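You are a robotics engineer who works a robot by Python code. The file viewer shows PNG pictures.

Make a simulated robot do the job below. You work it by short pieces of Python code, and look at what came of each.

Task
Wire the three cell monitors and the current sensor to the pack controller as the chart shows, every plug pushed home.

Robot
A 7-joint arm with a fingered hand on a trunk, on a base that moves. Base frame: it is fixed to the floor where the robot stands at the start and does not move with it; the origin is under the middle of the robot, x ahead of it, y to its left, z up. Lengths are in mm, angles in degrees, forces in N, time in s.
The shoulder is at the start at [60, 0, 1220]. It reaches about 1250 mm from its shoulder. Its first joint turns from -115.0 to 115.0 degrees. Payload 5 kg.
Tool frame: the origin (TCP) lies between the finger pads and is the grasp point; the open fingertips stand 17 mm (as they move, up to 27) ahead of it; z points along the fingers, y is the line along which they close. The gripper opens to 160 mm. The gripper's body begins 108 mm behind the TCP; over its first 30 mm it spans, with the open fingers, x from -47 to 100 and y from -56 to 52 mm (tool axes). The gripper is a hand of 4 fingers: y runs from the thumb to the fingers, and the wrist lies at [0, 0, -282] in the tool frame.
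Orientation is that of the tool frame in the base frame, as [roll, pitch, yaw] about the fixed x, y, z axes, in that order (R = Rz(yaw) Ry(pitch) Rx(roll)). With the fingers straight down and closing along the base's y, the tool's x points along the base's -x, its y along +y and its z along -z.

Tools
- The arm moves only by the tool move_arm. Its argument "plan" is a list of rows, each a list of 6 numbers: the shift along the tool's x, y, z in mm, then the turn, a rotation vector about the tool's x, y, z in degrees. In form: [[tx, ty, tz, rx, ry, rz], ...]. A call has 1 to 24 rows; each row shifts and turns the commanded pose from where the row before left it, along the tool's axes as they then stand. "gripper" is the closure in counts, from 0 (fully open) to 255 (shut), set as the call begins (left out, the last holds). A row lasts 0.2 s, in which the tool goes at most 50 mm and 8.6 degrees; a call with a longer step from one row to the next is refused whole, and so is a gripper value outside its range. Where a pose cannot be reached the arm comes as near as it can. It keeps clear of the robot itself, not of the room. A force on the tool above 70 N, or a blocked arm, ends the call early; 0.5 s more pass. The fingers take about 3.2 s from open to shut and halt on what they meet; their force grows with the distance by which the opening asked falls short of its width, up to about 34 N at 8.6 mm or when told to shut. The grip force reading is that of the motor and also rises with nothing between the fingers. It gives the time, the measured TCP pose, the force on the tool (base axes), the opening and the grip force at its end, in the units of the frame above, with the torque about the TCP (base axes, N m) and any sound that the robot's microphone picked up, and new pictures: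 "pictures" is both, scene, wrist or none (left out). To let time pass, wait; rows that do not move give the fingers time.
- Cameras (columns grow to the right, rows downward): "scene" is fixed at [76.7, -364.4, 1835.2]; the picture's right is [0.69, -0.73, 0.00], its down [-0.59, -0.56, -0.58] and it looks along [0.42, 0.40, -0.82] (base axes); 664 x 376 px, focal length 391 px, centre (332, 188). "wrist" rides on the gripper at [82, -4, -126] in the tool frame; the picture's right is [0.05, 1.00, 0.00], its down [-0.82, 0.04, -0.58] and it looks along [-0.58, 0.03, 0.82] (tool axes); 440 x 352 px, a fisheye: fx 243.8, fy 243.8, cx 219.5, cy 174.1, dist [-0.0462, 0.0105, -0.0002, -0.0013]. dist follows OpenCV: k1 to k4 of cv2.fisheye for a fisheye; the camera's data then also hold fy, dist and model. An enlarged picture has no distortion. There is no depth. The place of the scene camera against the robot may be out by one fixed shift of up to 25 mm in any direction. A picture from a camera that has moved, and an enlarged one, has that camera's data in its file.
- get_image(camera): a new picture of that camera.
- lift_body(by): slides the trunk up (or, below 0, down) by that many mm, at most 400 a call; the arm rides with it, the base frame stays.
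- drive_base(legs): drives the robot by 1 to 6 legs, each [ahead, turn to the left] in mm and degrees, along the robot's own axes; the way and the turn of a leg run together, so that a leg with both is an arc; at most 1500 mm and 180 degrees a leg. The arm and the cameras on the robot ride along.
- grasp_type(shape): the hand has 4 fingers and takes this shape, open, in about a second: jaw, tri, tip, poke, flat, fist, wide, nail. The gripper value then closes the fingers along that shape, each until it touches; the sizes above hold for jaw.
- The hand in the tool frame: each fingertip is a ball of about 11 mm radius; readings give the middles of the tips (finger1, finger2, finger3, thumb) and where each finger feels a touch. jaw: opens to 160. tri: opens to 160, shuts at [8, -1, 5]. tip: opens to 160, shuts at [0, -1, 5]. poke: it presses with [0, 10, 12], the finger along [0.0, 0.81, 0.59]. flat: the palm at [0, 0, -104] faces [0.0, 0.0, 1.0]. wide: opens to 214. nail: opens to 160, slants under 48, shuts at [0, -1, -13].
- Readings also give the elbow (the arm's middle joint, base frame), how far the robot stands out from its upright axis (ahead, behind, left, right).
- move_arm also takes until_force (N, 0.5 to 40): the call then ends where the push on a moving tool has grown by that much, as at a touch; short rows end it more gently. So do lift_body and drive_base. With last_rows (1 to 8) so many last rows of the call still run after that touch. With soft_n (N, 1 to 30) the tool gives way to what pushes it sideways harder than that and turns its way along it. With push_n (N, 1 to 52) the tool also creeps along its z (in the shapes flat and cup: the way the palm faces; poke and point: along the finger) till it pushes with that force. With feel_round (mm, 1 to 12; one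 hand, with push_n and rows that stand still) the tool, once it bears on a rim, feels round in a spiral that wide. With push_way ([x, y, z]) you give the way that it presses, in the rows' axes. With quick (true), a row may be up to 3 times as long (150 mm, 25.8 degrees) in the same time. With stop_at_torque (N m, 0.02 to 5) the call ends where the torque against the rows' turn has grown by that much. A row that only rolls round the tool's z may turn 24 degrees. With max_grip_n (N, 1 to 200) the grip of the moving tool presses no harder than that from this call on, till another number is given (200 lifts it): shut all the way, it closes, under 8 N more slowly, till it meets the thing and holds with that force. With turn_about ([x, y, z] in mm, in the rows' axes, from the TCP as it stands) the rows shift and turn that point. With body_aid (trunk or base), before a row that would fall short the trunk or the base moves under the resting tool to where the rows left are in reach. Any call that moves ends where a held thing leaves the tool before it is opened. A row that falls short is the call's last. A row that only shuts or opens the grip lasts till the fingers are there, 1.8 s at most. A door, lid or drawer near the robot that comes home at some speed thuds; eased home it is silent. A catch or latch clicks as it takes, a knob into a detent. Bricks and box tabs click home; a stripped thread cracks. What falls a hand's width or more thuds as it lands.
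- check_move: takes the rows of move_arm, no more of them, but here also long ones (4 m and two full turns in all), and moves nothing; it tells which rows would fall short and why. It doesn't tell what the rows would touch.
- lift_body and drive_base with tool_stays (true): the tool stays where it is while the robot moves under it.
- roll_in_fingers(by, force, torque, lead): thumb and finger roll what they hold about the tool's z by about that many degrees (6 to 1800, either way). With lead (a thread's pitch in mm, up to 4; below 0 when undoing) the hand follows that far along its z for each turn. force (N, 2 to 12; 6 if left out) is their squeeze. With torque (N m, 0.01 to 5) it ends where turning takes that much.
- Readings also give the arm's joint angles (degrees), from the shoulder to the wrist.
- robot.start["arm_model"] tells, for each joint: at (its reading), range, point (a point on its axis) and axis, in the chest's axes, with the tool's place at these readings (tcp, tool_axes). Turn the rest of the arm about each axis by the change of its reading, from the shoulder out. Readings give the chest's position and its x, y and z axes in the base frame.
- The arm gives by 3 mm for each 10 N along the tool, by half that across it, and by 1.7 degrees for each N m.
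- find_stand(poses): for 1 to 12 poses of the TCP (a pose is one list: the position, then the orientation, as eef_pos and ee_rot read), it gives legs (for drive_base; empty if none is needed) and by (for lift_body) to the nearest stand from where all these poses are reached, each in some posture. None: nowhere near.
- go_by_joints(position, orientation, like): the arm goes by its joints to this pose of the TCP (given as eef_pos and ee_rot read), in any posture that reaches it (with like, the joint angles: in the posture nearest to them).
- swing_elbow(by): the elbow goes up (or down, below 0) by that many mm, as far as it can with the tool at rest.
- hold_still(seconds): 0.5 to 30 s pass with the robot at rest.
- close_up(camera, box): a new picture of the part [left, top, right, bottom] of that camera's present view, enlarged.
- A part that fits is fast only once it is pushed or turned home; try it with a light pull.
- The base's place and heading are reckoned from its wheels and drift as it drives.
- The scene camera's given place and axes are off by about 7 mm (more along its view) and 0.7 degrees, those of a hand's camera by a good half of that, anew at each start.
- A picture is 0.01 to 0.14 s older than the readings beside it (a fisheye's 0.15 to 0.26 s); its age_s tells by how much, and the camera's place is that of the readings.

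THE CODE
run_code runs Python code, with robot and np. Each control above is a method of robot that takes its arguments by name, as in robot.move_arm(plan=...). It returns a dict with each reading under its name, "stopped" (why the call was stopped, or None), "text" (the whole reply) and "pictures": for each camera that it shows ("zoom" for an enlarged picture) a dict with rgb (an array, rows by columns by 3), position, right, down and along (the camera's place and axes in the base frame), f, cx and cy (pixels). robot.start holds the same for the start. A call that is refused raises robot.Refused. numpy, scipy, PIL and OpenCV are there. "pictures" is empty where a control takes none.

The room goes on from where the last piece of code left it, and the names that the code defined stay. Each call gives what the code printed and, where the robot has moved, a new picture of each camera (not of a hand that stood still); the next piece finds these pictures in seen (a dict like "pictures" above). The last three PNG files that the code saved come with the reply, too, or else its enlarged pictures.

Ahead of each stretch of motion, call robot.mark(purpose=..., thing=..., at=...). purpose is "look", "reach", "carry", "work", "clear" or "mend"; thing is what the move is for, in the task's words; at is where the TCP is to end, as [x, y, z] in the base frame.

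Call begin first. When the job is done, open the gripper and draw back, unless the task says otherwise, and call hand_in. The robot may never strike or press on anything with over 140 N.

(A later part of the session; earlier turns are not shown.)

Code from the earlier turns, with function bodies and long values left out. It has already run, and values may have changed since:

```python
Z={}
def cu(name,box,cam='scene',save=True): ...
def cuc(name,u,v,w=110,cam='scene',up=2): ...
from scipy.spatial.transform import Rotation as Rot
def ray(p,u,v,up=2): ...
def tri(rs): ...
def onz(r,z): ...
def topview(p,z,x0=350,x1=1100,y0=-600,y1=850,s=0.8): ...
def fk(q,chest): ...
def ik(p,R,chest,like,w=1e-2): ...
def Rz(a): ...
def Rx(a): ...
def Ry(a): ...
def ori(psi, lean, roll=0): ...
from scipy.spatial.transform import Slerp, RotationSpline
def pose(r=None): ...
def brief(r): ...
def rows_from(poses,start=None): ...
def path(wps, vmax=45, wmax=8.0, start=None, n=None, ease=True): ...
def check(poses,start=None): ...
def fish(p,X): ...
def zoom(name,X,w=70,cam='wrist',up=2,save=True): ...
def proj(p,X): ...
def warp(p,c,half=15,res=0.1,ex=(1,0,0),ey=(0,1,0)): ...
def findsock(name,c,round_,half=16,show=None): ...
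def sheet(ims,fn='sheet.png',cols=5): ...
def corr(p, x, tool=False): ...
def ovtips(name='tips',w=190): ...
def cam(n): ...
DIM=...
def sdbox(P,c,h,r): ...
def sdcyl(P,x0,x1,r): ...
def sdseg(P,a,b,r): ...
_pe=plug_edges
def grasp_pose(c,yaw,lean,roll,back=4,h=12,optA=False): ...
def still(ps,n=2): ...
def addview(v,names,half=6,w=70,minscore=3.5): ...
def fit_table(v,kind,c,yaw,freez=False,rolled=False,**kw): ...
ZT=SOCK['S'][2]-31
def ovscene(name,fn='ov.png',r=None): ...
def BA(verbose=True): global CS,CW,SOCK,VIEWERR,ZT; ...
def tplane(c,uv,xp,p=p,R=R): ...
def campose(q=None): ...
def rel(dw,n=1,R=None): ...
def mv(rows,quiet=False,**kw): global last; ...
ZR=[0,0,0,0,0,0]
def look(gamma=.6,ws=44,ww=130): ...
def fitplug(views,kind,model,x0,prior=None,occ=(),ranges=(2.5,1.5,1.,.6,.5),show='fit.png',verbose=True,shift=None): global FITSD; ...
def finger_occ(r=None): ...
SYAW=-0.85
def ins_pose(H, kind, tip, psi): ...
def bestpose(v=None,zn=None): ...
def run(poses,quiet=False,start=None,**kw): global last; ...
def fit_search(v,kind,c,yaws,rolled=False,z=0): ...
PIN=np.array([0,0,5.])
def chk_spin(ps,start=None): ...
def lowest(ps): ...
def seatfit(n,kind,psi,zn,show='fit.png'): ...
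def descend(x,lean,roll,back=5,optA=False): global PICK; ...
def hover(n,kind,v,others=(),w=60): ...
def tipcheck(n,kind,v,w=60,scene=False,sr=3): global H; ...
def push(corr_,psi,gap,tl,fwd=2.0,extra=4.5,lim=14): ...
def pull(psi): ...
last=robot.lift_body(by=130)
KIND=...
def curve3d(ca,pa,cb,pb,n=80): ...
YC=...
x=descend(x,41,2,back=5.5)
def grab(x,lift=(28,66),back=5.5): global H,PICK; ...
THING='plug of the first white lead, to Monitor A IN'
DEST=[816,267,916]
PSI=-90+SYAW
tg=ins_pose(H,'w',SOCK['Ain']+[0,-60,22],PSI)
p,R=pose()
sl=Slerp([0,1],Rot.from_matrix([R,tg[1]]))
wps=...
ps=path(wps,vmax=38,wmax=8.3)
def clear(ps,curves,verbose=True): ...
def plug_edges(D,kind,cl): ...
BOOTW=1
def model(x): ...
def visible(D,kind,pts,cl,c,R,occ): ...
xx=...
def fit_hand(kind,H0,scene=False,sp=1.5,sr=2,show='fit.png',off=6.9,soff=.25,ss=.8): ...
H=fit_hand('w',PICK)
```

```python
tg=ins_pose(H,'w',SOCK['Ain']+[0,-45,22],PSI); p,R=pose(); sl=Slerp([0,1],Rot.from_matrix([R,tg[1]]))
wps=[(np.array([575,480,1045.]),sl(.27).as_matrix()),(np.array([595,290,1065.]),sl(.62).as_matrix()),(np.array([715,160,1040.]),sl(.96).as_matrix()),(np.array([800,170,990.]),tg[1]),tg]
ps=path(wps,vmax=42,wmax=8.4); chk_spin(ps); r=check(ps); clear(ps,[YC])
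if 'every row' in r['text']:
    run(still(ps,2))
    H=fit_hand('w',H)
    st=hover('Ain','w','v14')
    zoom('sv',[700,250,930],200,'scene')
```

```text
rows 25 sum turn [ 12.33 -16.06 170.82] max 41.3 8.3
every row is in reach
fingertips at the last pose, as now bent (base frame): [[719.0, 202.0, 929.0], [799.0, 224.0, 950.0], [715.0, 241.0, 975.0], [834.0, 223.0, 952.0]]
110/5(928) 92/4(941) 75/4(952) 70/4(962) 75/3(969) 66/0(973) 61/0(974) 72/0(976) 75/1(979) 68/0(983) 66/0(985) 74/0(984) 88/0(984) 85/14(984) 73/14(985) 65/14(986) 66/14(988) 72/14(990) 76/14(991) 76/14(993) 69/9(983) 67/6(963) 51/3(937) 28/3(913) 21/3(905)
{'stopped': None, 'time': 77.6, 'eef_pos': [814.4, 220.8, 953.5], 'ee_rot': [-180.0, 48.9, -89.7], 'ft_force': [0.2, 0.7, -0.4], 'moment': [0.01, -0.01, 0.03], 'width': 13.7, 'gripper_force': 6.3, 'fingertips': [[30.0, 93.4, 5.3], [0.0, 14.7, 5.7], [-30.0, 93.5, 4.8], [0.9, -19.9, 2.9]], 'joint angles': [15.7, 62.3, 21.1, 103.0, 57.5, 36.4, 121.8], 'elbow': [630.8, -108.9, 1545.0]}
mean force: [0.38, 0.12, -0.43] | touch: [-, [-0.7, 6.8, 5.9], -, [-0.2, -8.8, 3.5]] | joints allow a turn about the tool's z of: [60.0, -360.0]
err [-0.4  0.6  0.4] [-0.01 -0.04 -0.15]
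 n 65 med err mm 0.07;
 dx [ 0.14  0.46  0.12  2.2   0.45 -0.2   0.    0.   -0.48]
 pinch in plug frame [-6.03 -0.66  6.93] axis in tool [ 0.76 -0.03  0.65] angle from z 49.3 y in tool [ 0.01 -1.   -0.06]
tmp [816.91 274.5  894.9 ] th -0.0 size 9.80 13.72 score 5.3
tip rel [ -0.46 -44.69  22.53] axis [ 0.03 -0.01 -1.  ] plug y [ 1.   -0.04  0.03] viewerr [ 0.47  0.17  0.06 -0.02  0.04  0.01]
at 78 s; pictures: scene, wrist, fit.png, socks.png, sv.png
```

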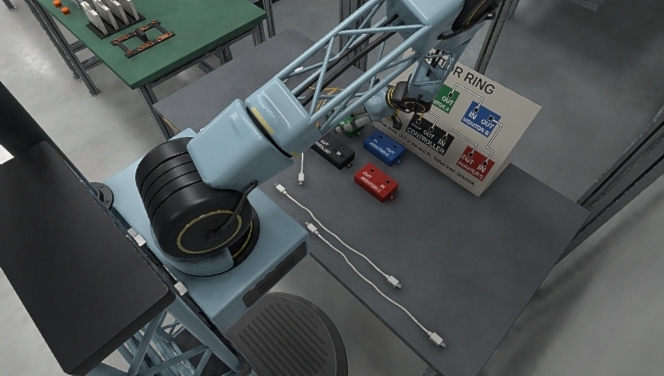

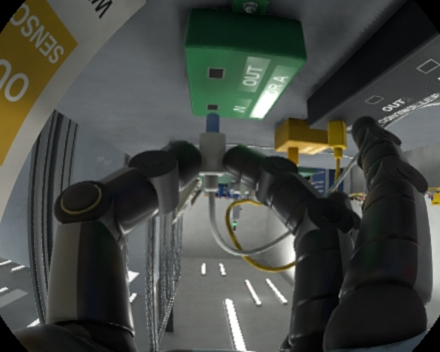

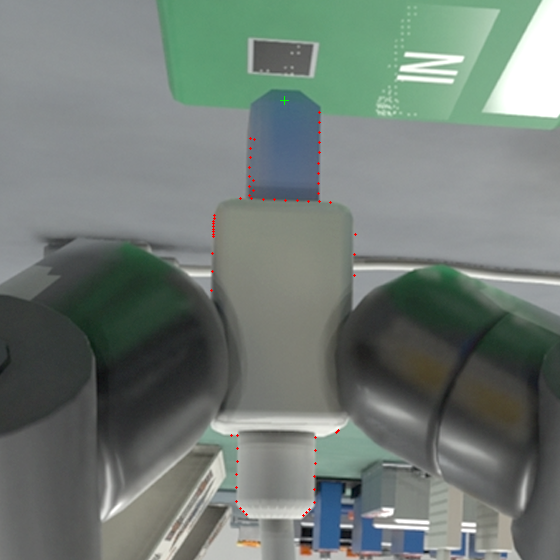

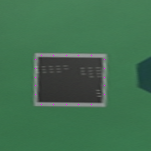

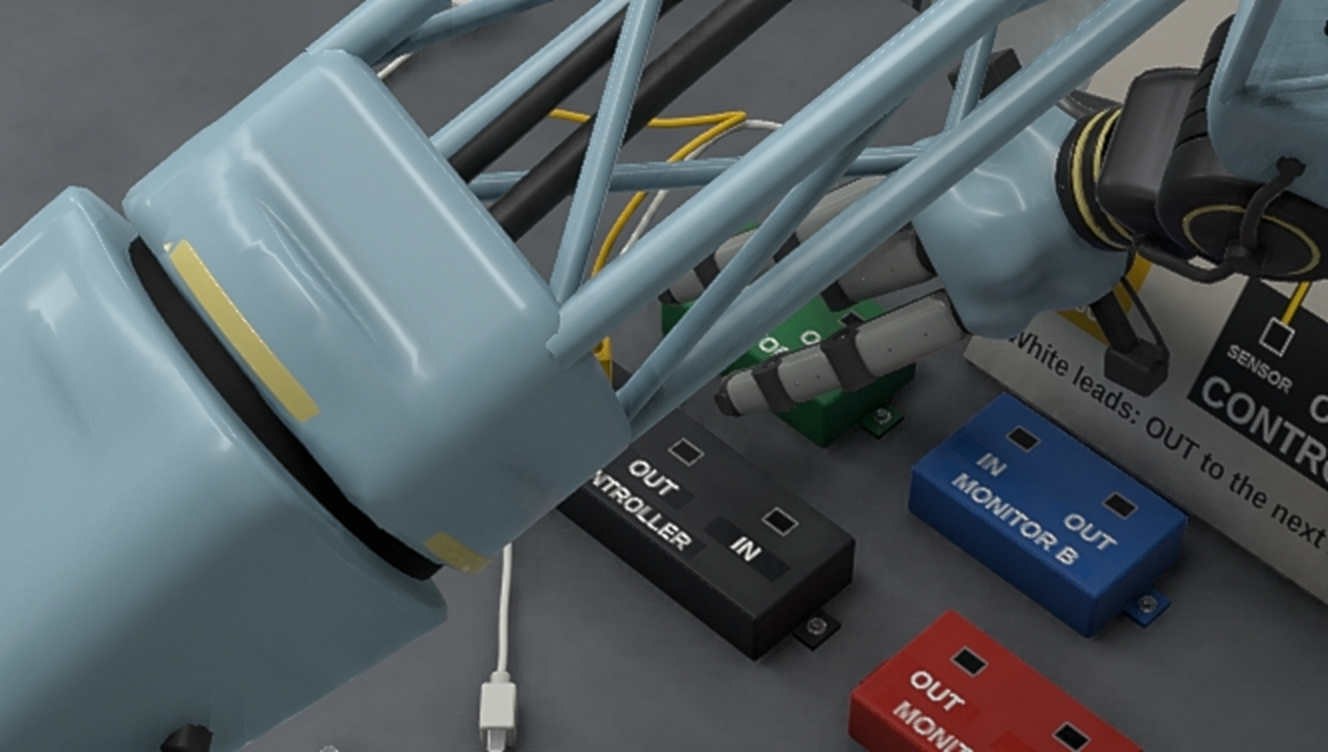

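```python
Hp=fit_hand('w',(PICK[0]+[0.6,-1.3,-.5],PICK[1]),sr=.6,show=None); H=Hp
tg=ins_pose(H,'w',SOCK['Ain']+[0,0,4],PSI)
ps=path([ins_pose(H,'w',SOCK['Ain']+[0,-12,9],PSI),tg],vmax=16,start=st); check(ps,st); clear(ps,[YC])
run(still(ps,2),start=st)
tip=tipcheck('Ain','w','v15',sr=.8)
```

```text
n 60 med err mm 0.08;
 dx [ 0.13 -0.07  0.03  1.16  0.14 -1.    0.    0.   -0.53]
 pinch in plug frame [-6.01 -0.79  6.93] axis in tool [ 0.76 -0.02  0.65] angle from z 49.3 y in tool [ 0.   -1.   -0.04]
every row is in reach
fingertips at the last pose, as now bent (base frame): [[722.0, 247.0, 912.0], [801.0, 268.0, 932.0], [722.0, 286.0, 957.0], [836.0, 267.0, 933.0]]
16/3(903) 11/3(898) 7/3(894) 2/4(889) 0/4(887)
{'stopped': None, 'time': 79.1, 'eef_pos': [815.1, 266.1, 934.6], 'ee_rot': [177.8, 49.4, -90.5], 'ft_force': [0.1, -0.1, 0.1], 'moment': [-0.01, 0.0, 0.0], 'width': 13.9, 'gripper_force': 6.4, 'fingertips': [[30.0, 93.4, 5.3], [0.0, 14.7, 5.7], [-30.0, 93.5, 4.8], [0.9, -19.9, 2.9]], 'joint angles': [12.2, 65.1, 21.6, 100.2, 58.1, 35.8, 123.7], 'elbow': [646.6, -83.6, 1522.5]}
mean force: [0.27, -0.04, -0.53] | touch: [-, [-0.6, 7.0, 5.9], -, [-0.2, -8.9, 3.9]] | joints allow a turn about the tool's z of: [50.0, -360.0]
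err [-0.4 -1.6  0.5] [0.23 0.05 0.19]
 n 68 med err mm 0.10;
 dx [-0.02  0.03 -0.02  0.31  0.35  0.23  0.    0.   -0.45]
 pinch in plug frame [-5.98 -0.76  6.93] axis in tool [ 0.76 -0.02  0.65] angle from z 49.6 y in tool [ 0.01 -1.   -0.05]
 tip rel socket [-0.41 -1.7   4.49] by eef [-0.4   0.73  3.78] axis [-0. -0. -1.] plug y [ 1.   -0.02 -0.  ]
tmp [816.9  272.65 894.77] th -0.0 size 9.80 13.60 score 4.6
 tip rel seen socket [-1.12  1.3   4.49]
at 79 s; pictures: scene, wrist, fit.png, tip.png
```

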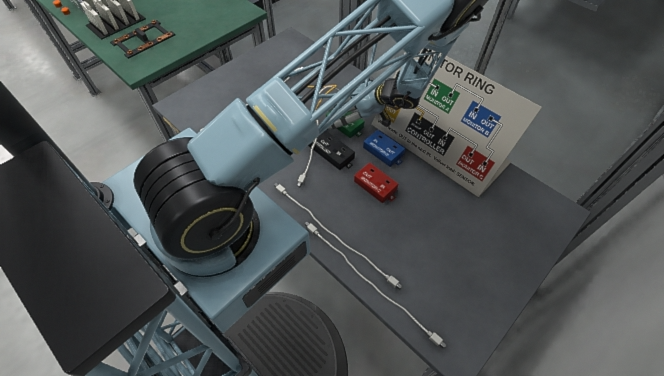

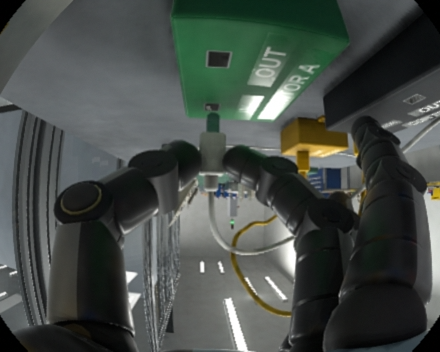

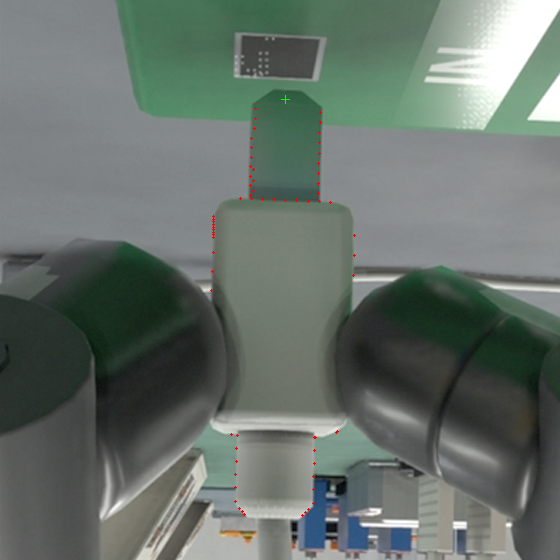

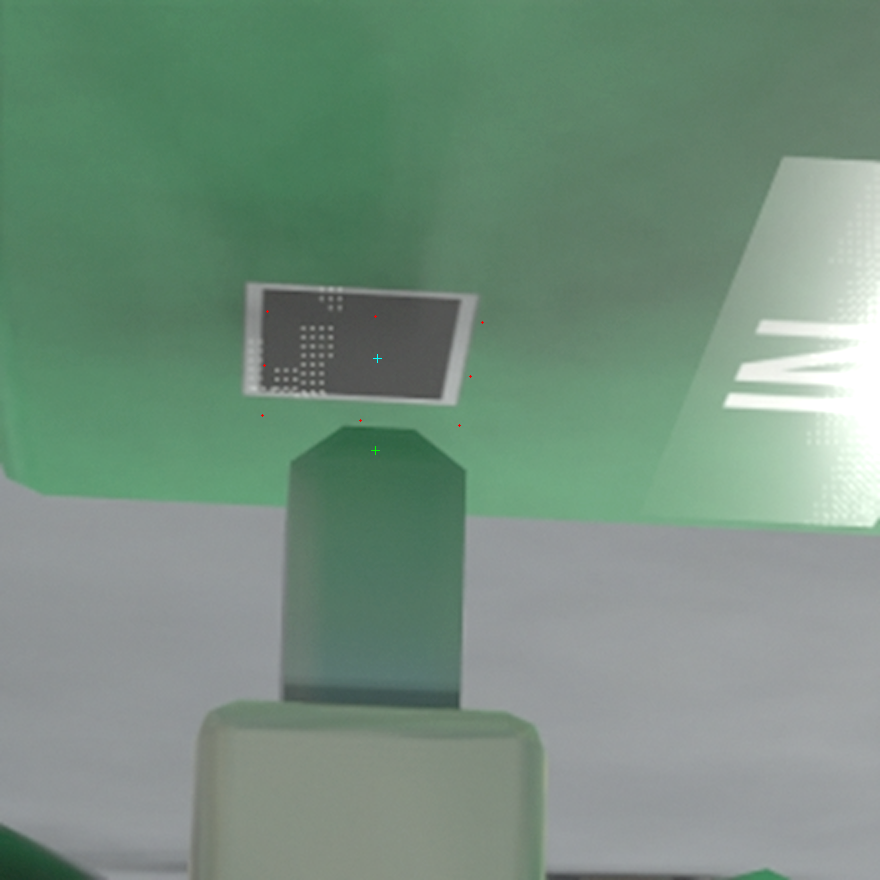

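```python
st=hover('Ain','w','v15',['Aout'])
p,R=st; c,Q=H; tp=c+Q@[DIM['w']['L']/2+DIM['w']['tl'],0,0]; e1=p+R@tp-SOCK['Ain']; e2=pose()[0]+pose()[1]@tp-SOCK['Ain']; print(e1,e2)
cx_=-1.0; cy_=(2*e1[1]+e2[1])/3; print(cx_,cy_)
robot.mark(purpose='work',thing='plug of the first white lead, into Monitor A IN',at=[816,267,916])
def push(corr_,psi,gap,tl,fwd=2.0,extra=5.5,lim=14):
    fw=-(Rz(psi)@[1,0,0]); p0=campose()[0]; R=campose()[1]
    d2=tl-3+extra
    mv(rel([corr_[0],corr_[1],-.5],1,R)+rel([0,0,-(gap+2.5)],3,R)+rel(fw*fwd+[0,0,-d2],int(np.ceil(d2/1.8)),R)+[ZR],until_force=lim,gripper=255,max_grip_n=20)
    print('moved',campose()[0]-p0)
push([-cx_,-cy_],PSI,4.2,14)
tip=tipcheck('Ain','w','v16',w=90)
```

```text
tmp [816.9  272.45 894.77] th -0.0 size 9.80 13.60 score 4.5
tmp [816.24 212.9  894.77] th -0.0 size 9.80 13.60 score 5.2
tip rel [-1.11 -1.13  5.42] axis [-0. -0. -1.] plug y [ 1.   -0.02 -0.  ] viewerr [ 0.33  0.66  0.5  -0.02  0.02  0.01]
[-1.11 -1.13  5.42] [-0.66  0.74  4.05]
-1.0 -0.5075215790337211
{'stopped': "stopped in row 11: the force on the tool changed by as much as was asked; the commanded pose now lies on the row's line, as far along as the tool got", 'time': 81.8, 'eef_pos': [817.2, 264.9, 924.6], 'ee_rot': [176.0, 49.4, -91.8], 'ft_force': [2.3, 0.7, 1.5], 'moment': [-0.08, 0.37, 0.01], 'width': 12.8, 'gripper_force': 20.0, 'fingertips': [[28.8, 95.2, 4.2], [0.1, 14.3, 5.6], [-30.0, 93.5, 4.8], [0.4, -19.2, 2.9]], 'joint angles': [11.4, 66.2, 20.7, 98.8, 57.6, 36.7, 125.1], 'elbow': [650.6, -81.2, 1515.5]}
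touch: [[37.0, 105.0, 11.5], [0.0, 6.5, 5.3], -, [0.8, -9.2, 4.0]] | joints allow a turn about the tool's z of: [50.0, -350.0] | stopped in row 11: the force on the tool changed by as much as was asked; the commanded pose now lies on the row's line, as far along as the tool got
moved [  1.28   1.34 -10.52]
 n 63 med err mm 0.07;
 dx [-0.36 -0.04 -0.3   0.24 -0.87  0.73 -0.    0.   -0.58]
 pinch in plug frame [-5.52 -0.8   6.94] axis in tool [ 0.75 -0.02  0.66] angle from z 48.8 y in tool [ 0.02 -1.   -0.05]
 tip rel socket [-0.27  0.02 -5.25] by eef [ 0.6   0.04 -5.39] axis [-0.03  0.01 -1.  ] plug y [ 1.   -0.03 -0.03]
at 82 s; pictures: scene, wrist, socks.png, fit.png, tip.png
```

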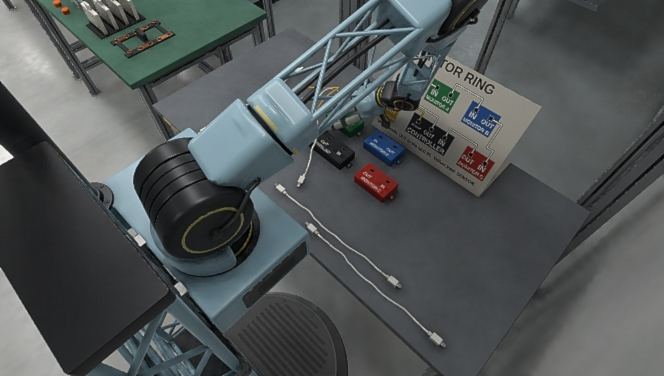

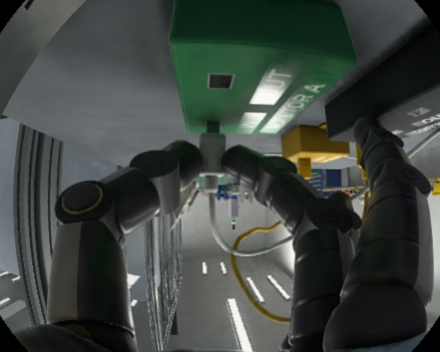

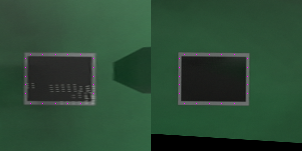

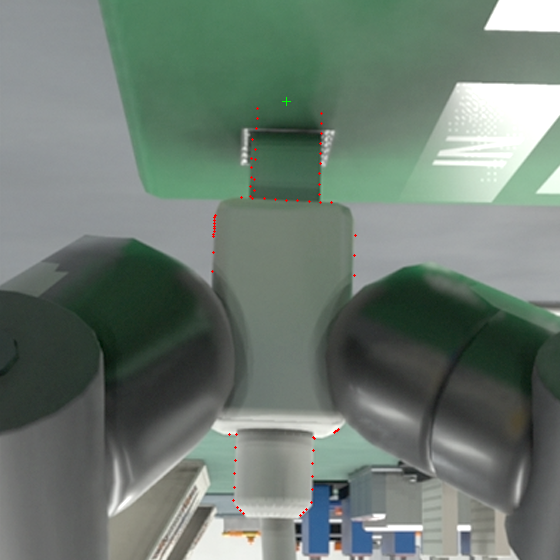

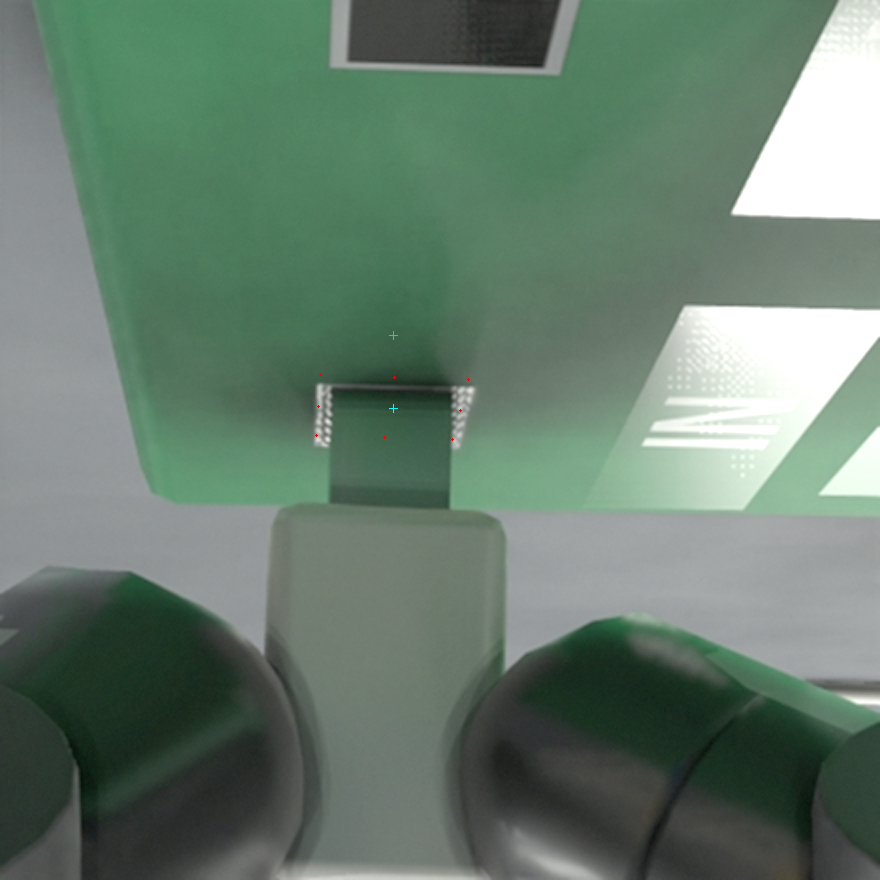

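```python
p,R=campose(); pe,Re=pose()
for a,b in((p,R),(pe,Re)): print('touch',a+b@[37,105,11.5],'tip centre',a+b@last['fingertips'][0])
zt=SOCK['S'][2]
print('controller',[onz(ray(cam('b1'),*u),zt-.7).round(1) for u in[(607,295),(426,427),(1112,667)]],[onz(ray(cam('b2'),*u),zt-.7).round(1) for u in[(546,183),(360,328)]])
print('C',[onz(ray(cam('b2'),*u),zt-.7).round(1) for u in[(720,310),(1069,570),(537,462)]])
print('B',[onz(ray(cam('b2'),*u),zt-.7).round(1) for u in[(647,58),(972,287),(1148,143)]])
print('A',[onz(ray(cam('b1'),*u),zt-.7).round(1) for u in[(927,88),(759,213),(1058,423),(1226,293)]])
print({k:v.round(1).tolist() for k,v in SOCK.items()})
zoom('nail',p+R@[37,105,11.5],60)
zoom('nail_s',p+R@[37,105,11.5],50,'scene')
```

```text
touch [710.19 247.26 894.05] tip centre [720.48 247.29 904.57]
touch [711.05 247.3  893.81] tip centre [721.34 247.3  904.33]
controller [array([714.1, 309.8, 893.8]), array([646.2, 310.1, 893.8]), array([711.5, 122. , 893.8])] [array([712. , 121.9, 893.8]), array([644. , 124.2, 893.8])]
C [array([711.4,  62.4, 893.8]), array([709.1, -51.5, 893.8]), array([643.6,  63.9, 893.8])]
B [array([762.3, 131.2, 893.8]), array([761.5,  21. , 893.8]), array([830.6,  18. , 893.8])]
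A [array([834.1, 301.8, 893.8]), array([765.5, 301.6, 893.8]), array([764.8, 189. , 893.8]), array([832.4, 188. , 893.8])]
{'S': [697.7, 407.2, 894.5], 'Cs': [696.2, 278.9, 894.5], 'Kout': [695.5, 216.8, 894.5], 'Kin': [694.7, 154.7, 894.5], 'Cout': [693.3, 36.4, 894.5], 'Cin': [692.7, -23.6, 894.5], 'Ain': [816.5, 275.6, 894.5], 'Aout': [815.8, 215.5, 894.5], 'Bin': [814.6, 105.3, 894.5], 'Bout': [813.9, 45.2, 894.5]}
at 82 s; pictures: nail.png, nail_s.png
```

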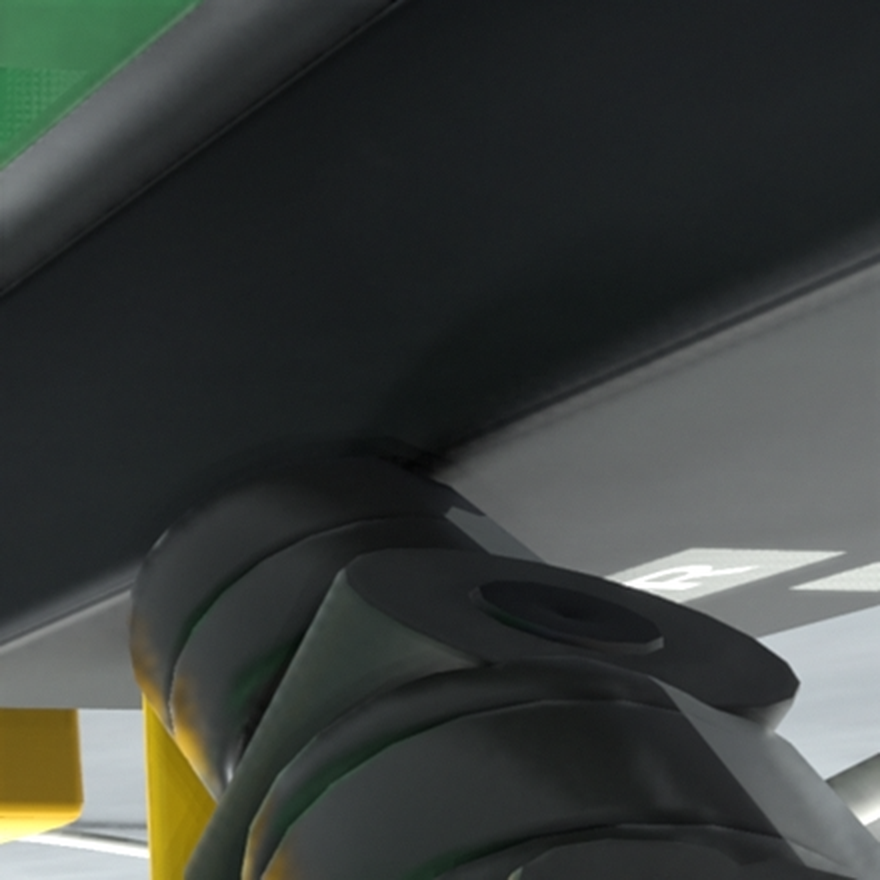

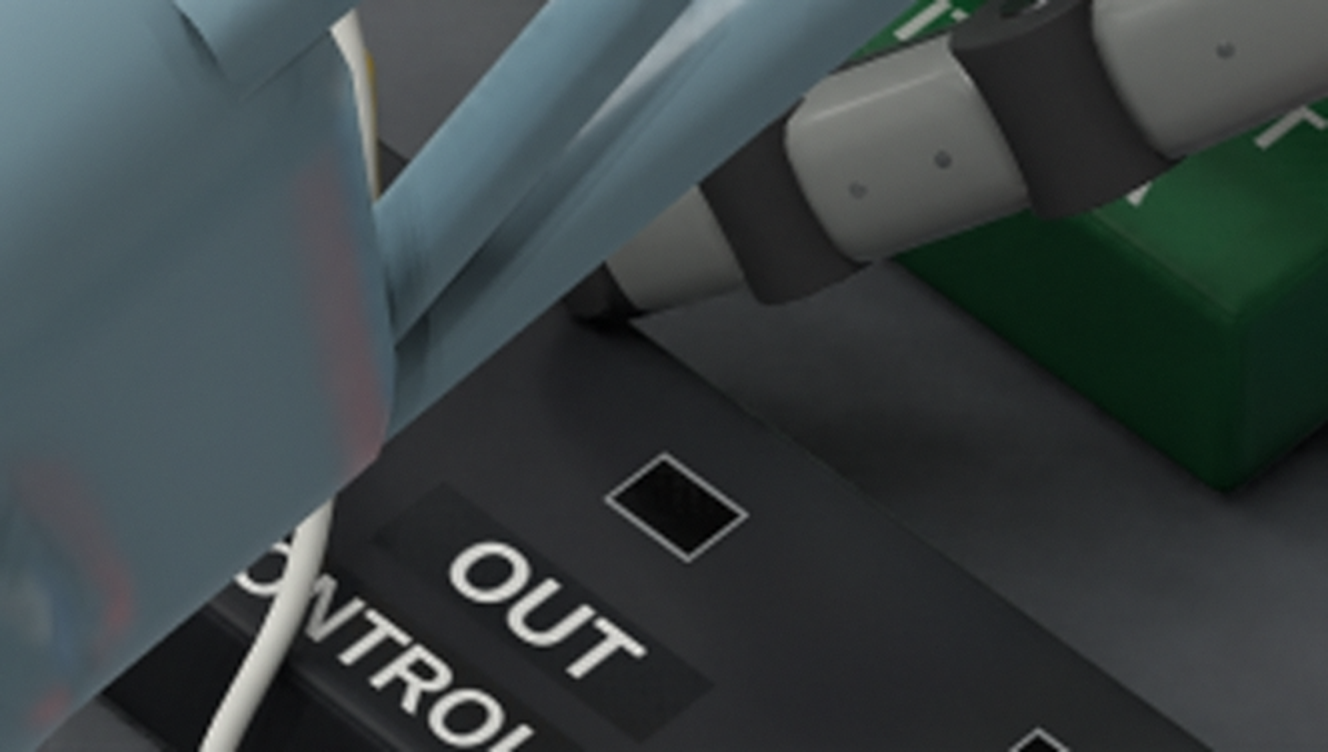

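```python
robot.mark(purpose='work',thing='plug of the first white lead, press home in Monitor A IN',at=[816,272,932])
mv([ZR]*2,gripper=216)
zoom('half',SOCK['Ain']+[0,0,20],110)
p,R=campose(); print('pinch rel socket',p+R@[0,-.3,4.6]-SOCK['Ain'],pose()[0]+R@[0,-.3,4.6]-SOCK['Ain'])
```

```text
{'stopped': None, 'time': 83.4, 'eef_pos': [816.1, 264.5, 925.1], 'ee_rot': [177.9, 49.3, -90.6], 'ft_force': [-0.6, 0.0, 1.0], 'moment': [0.0, 0.15, 0.01], 'width': 24.9, 'gripper_force': 0.0, 'fingertips': [[30.3, 119.2, -9.5], [-0.5, 23.1, 6.4], [-30.1, 128.6, -20.9], [-0.1, -24.2, 3.9]], 'joint angles': [12.1, 66.2, 21.5, 99.5, 58.3, 35.5, 123.2], 'elbow': [652.0, -82.1, 1513.4]}
mean force: [1.28, 0.52, 0.95] | joints allow a turn about the tool's z of: [50.0, -350.0]
pinch rel socket [-0.15 -7.79 26.36] [-0.21 -7.65 27.59]
at 84 s; pictures: scene, wrist, half.png
```

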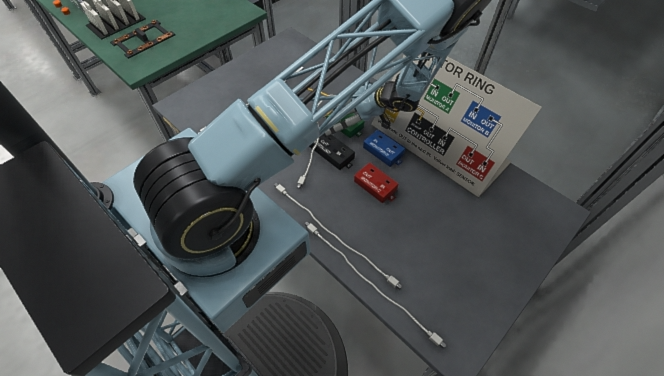

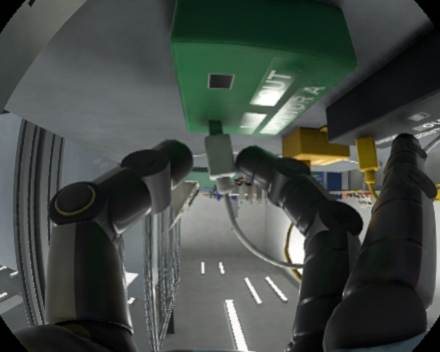

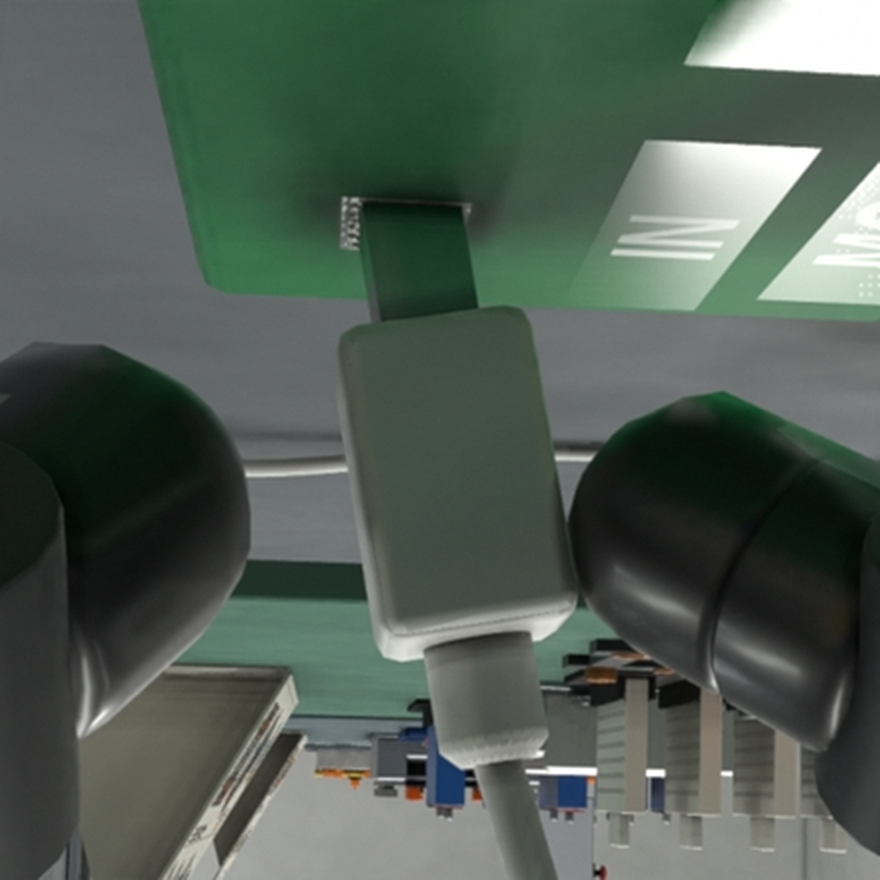

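```python
st=campose(); pe=pose()[0]; st=((st[0]+pe)/2,st[1])
Rn=Ry(6)@ori(PSI+2,-40,0); pn=SOCK['Ain']+[0,-1.5,30.3]-Rn@[0,-.3,4.6]
print('nail at end',pn+Rn@[37.5,103.5,12]-[0,0,8.7+2])
ps=path([(pn,Rn)],vmax=10,wmax=5,start=st); check(ps,st)
run(ps,start=st)
mv([ZR]*3,gripper=255,max_grip_n=12)
zoom('half',SOCK['Ain']+[0,0,20],110)
p,R=campose(); print('pinch rel socket',p+R@[0,-.3,4.6]-SOCK['Ain'],pose()[0]+R@[0,-.3,4.6]-SOCK['Ain'])
```

```text
nail at end [710.62 248.09 895.29]
every row is in reach
fingertips at the last pose, as now bent (base frame): [[693.0, 237.0, 934.0], [794.0, 275.0, 926.0], [700.0, 285.0, 969.0], [842.0, 275.0, 923.0]]
{'stopped': None, 'time': 86.2, 'eef_pos': [817.1, 270.8, 928.3], 'ee_rot': [171.9, 40.0, -94.3], 'ft_force': [0.1, 0.0, -0.2], 'moment': [-0.02, -0.01, 0.03], 'width': 24.8, 'gripper_force': 0.1, 'fingertips': [[30.5, 125.1, -15.2], [-0.5, 23.1, 6.4], [-29.4, 124.7, -14.4], [-0.1, -24.2, 3.9]], 'joint angles': [2.4, 61.9, 13.5, 97.8, 53.3, 36.7, 137.8], 'elbow': [644.0, -10.0, 1548.0]}
joints allow a turn about the tool's z of: [40.0, -360.0]
err [-1.1 -0.9  1. ] [ 0.1   0.27 -0.19]
{'stopped': None, 'time': 87.8, 'eef_pos': [816.9, 271.3, 928.1], 'ee_rot': [172.0, 40.0, -94.3], 'ft_force': [1.6, -0.2, 0.0], 'moment': [-0.03, -0.03, 0.07], 'width': 9.6, 'gripper_force': 11.6, 'fingertips': [[29.9, 108.8, -2.8], [0.5, 16.0, 5.8], [-29.9, 107.9, -2.2], [-0.4, -18.2, 3.6]], 'joint angles': [2.4, 61.9, 13.6, 97.8, 53.3, 36.6, 137.8], 'elbow': [644.0, -10.0, 1548.0]}
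mean force: [-0.24, -0.01, 0.11] | touch: [-, [-1.5, 8.3, 5.6], -, [0.6, -7.5, 4.9]] | joints allow a turn about the tool's z of: [40.0, -360.0]
pinch rel socket [ 0.27 -2.46 30.04] [ 0.31 -1.38 30.07]
at 88 s; pictures: scene, wrist, half.png
```

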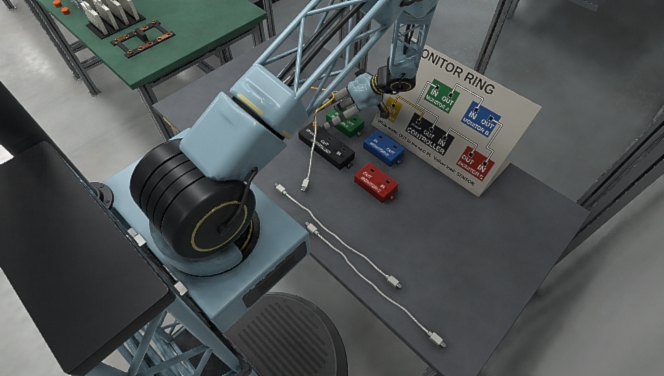

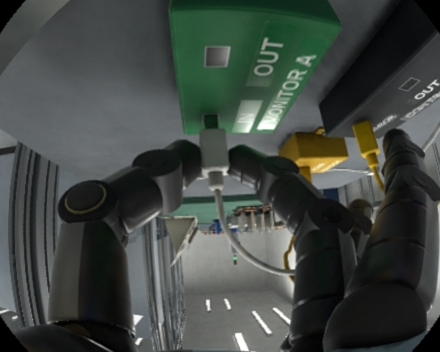

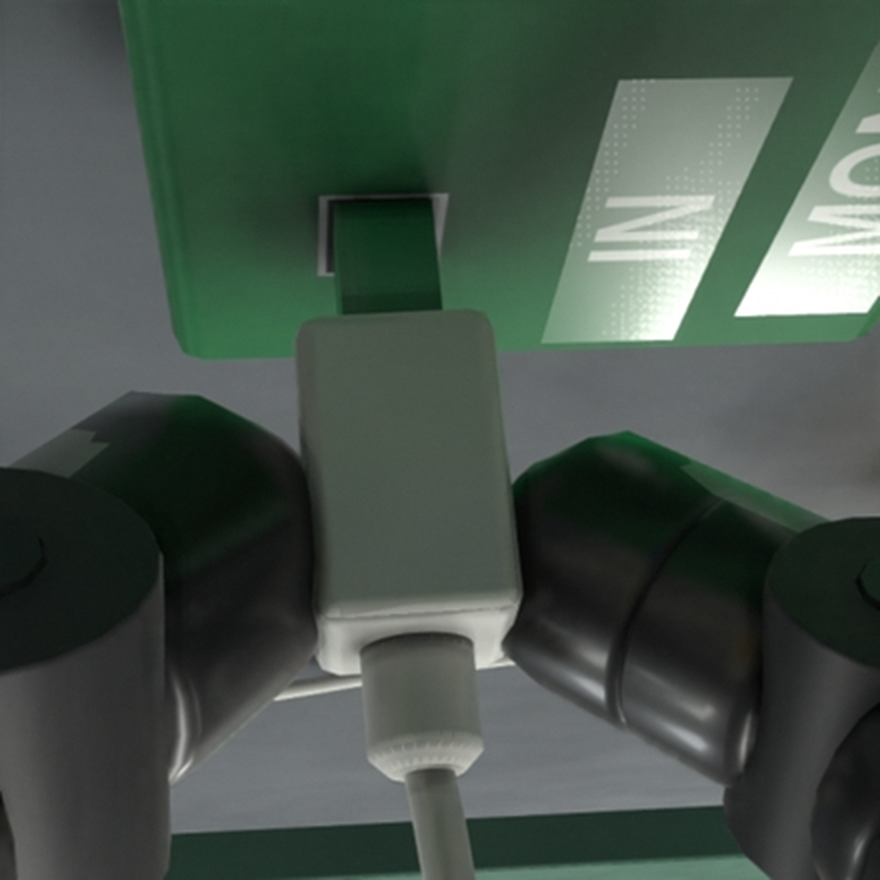

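```python
R=campose()[1]; p0=campose()[0]
mv(rel([0,2.2,-14.5],8,R)+[ZR],until_force=16,gripper=255,max_grip_n=22); print('moved',campose()[0]-p0)
zoom('half',SOCK['Ain']+[0,0,14],110)
```

```text
{'stopped': None, 'time': 89.9, 'eef_pos': [817.7, 274.0, 916.8], 'ee_rot': [172.0, 40.0, -94.3], 'ft_force': [-0.7, -1.9, 10.9], 'moment': [-0.04, 0.05, 0.0], 'width': 10.3, 'gripper_force': 22.3, 'fingertips': [[29.6, 94.4, 3.7], [0.5, 16.0, 5.8], [-29.7, 95.2, 3.6], [-0.1, -17.0, 2.8]], 'joint angles': [2.3, 63.3, 13.6, 96.9, 53.5, 36.3, 137.4], 'elbow': [649.0, -9.5, 1535.8]}
touch: [-, [0.3, 8.9, 4.5], -, [0.3, -6.7, 5.6]] | joints allow a turn about the tool's z of: [40.0, -360.0] | heard: snap
moved [  0.3    2.62 -11.78]
at 90 s; pictures: scene, wrist, half.png
```

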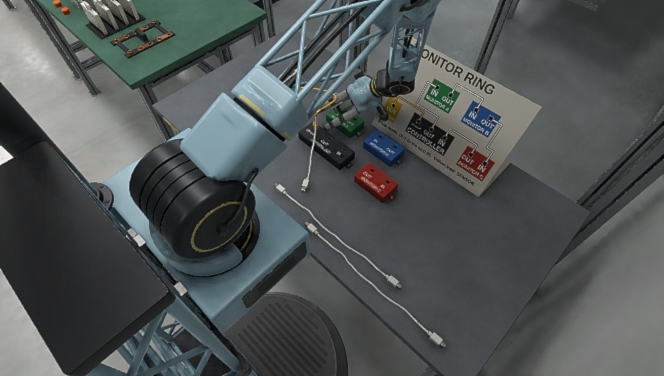

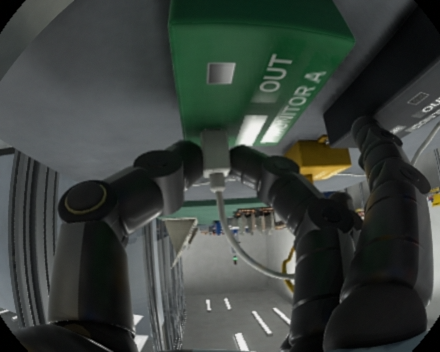

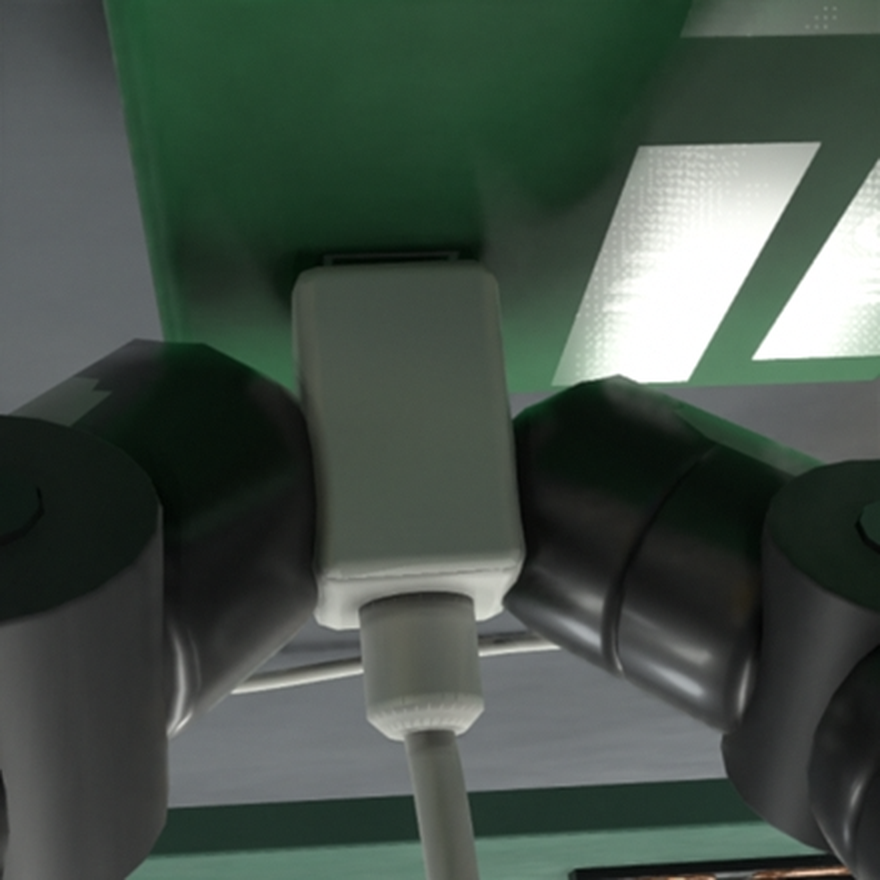

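```python
def pull(psi,n):
    F=np.array(last['ft_force']); R=campose()[1]; p0=campose()[0]
    fw=-(Rz(psi)@[1,0,0]); up=(F[2]+3.0)*0.44
    mv(rel(np.r_[np.array(F[:2])*.2,0]-fw*up*.22+[0,0,up],3,R)+[ZR]*2); print('moved',campose()[0]-p0)
    zoom('seat2',SOCK[n]+[0,0,10],90)
pull(PSI,'Ain')
S1=robot.get_image(camera='scene')['pictures']['scene']; Z['S1']=S1
XM=onz(ray(cam('S1'),304,186,1),ZT+10); print(XM)
zoom('sc_M',XM,70,'scene',save=False); zoom('sv',[620,200,900],160,'scene')
```

```text
{'stopped': None, 'time': 91.7, 'eef_pos': [817.6, 273.9, 917.3], 'ee_rot': [171.9, 39.8, -94.4], 'ft_force': [-1.6, -0.4, -3.3], 'moment': [-0.05, 0.02, 0.02], 'width': 10.1, 'gripper_force': 21.6, 'fingertips': [[29.6, 94.4, 3.7], [0.5, 16.0, 5.8], [-29.7, 95.2, 3.6], [-0.2, -17.1, 3.2]], 'joint angles': [2.2, 63.0, 13.5, 97.1, 53.5, 36.3, 137.5], 'elbow': [647.5, -8.1, 1537.9]}
mean force: [-0.43, -0.52, -0.87] | touch: [-, [0.0, 9.0, 6.2], -, [0.4, -7.0, 5.1]] | joints allow a turn about the tool's z of: [40.0, -360.0]
moved [-0.8   0.35  1.47]
[521.75 156.45 871.01]
at 92 s; pictures: scene, wrist, seat2.png, sv.png
```

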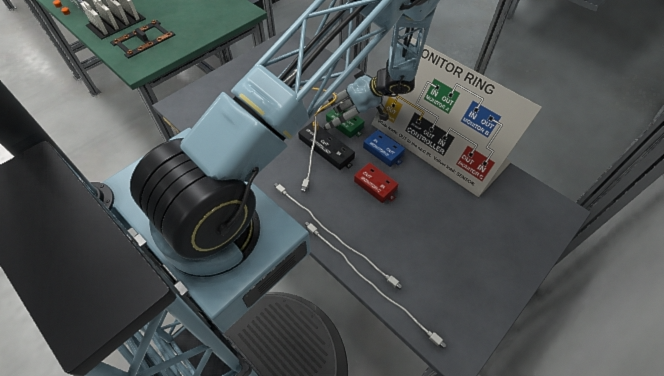

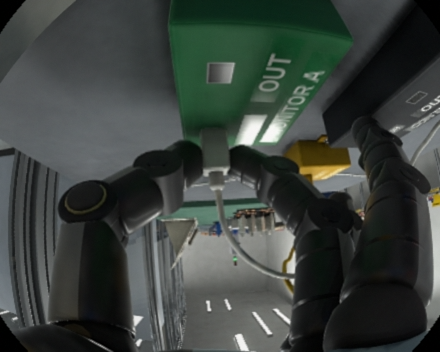

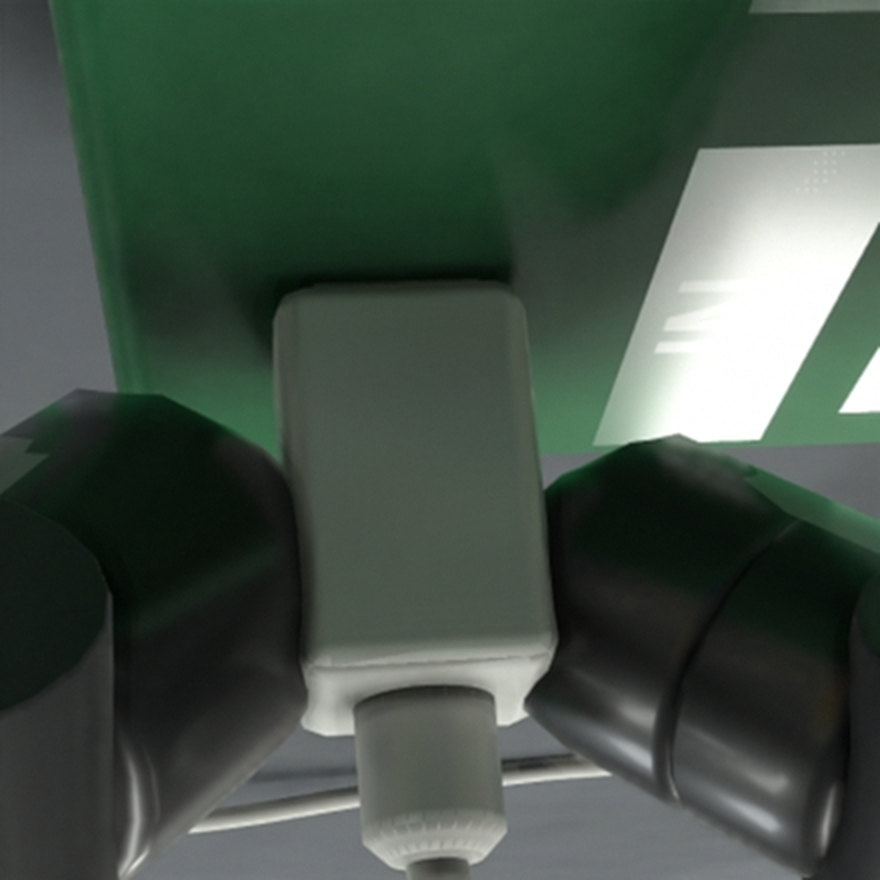

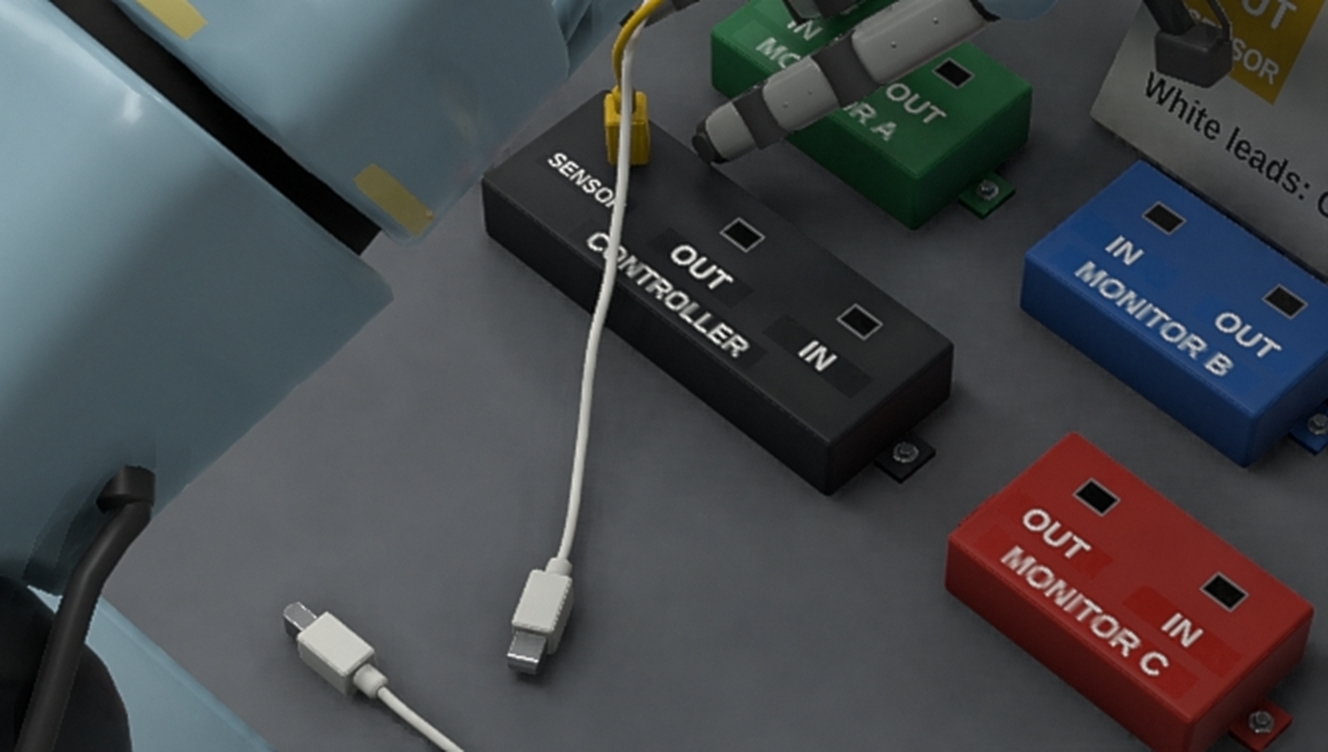

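```python
c=onz(ray(cam('sv'),541,601),ZT+16); print(c)
xm=fit_search('sc_M','w',c,[-140,-150],rolled=True)
p,R=pose()
pg,Rg=grasp_pose(xm,xm[2],39,1.5,back=6,h=15); pre=(pg+Rz(xm[2])@[-8,0,40],Rg)
b1=(p+[0,-45,25],R); b2=(p+[-20,-130,110],R)
sl=Slerp([0,1],Rot.from_matrix([R,Rg]))
ps=path([b1,(p+[-30,-140,120],sl(.1).as_matrix()),(np.array([570,130,1040.]),sl(.8).as_matrix()),pre],vmax=42,wmax=8.3)
chk_spin(ps); check(ps)
Rk=ori(180+SYAW,-51,0); pk=SOCK['Kout']+[-10,0,60]
ps2=path([b1,(p+[-30,-140,120],sl(.1).as_matrix()),(np.array([570,130,1040.]),sl(.8).as_matrix()),pre,(pg,Rg),(pg+[40,20,120],Rg),(pk,Rk),(pk-[0,0,40],ori(180,-18,0))],vmax=42,wmax=8.3); check(ps2)
ch=np.array(last['chest position']); print(ch)
for like in ([0,40,0,110,150,-85,110],[0,40,0,110,-30,85,-70]):
    print([ (a.round(0),round(b,1)) for a,b in [ik(pg,Rg,ch,np.array(like,float))]])
for like in ([0,40,0,110,160,50,100],[0,40,0,110,-20,-50,-70]):
    print([ (a.round(0),round(b,1)) for a,b in [ik(pk,Rk,ch,np.array(like,float))]])
```

```text
[529.51 158.1  877.01]
 n 81 med err mm 0.13;-140 [ 530.29  158.65 -151.05]
 n 81 med err mm 0.13;-150 [ 530.29  158.65 -151.01]
rows 17 sum turn [ 5.16 66.69 65.8 ] max 41.4 8.2
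would fall short: row 13, 14, 15, 16, 17 (row 13: the arm would meet the robot's body; short by 12.0 mm and 6.0 degrees; another posture of the arm reaches the last pose; with body_aid the robot looks for a place from which the rows are in reach)
fingertips at the last pose, as now bent (base frame): [[477.0, 233.0, 939.0], [534.0, 177.0, 917.0], [517.0, 258.0, 901.0], [551.0, 148.0, 917.0]]
would fall short: row 9, 10, 11, 12, 13, 14, 15, 16, 17, 18, 19, 20, 21, 22, 23, 24 (row 9: the arm would meet the robot's body; short by 31.0 mm and 13.0 degrees; another posture of the arm reaches the last pose; with body_aid the robot looks for a place from which the rows are in reach)
fingertips at the last pose, as now bent (base frame): [[657.0, 309.0, 903.0], [687.0, 231.0, 910.0], [714.0, 310.0, 922.0], [686.0, 198.0, 912.0]]
[ 125.2   -0.1 1349.6]
[(array([ -9.,  64.,  20., 110., 154., -51., 109.]), np.float64(0.0))]
[(array([ -9.,  64.,  20., 110., -26.,  51., -71.]), np.float64(0.0))]
[(array([-84.,  73., -53., 139., 164.,  42., 172.]), np.float64(56.3))]
[(array([-31.,  57.,   6., 139.,  34., -67., -85.]), np.float64(0.0))]
at 92 s; pictures: scene, wrist, fit.png
```

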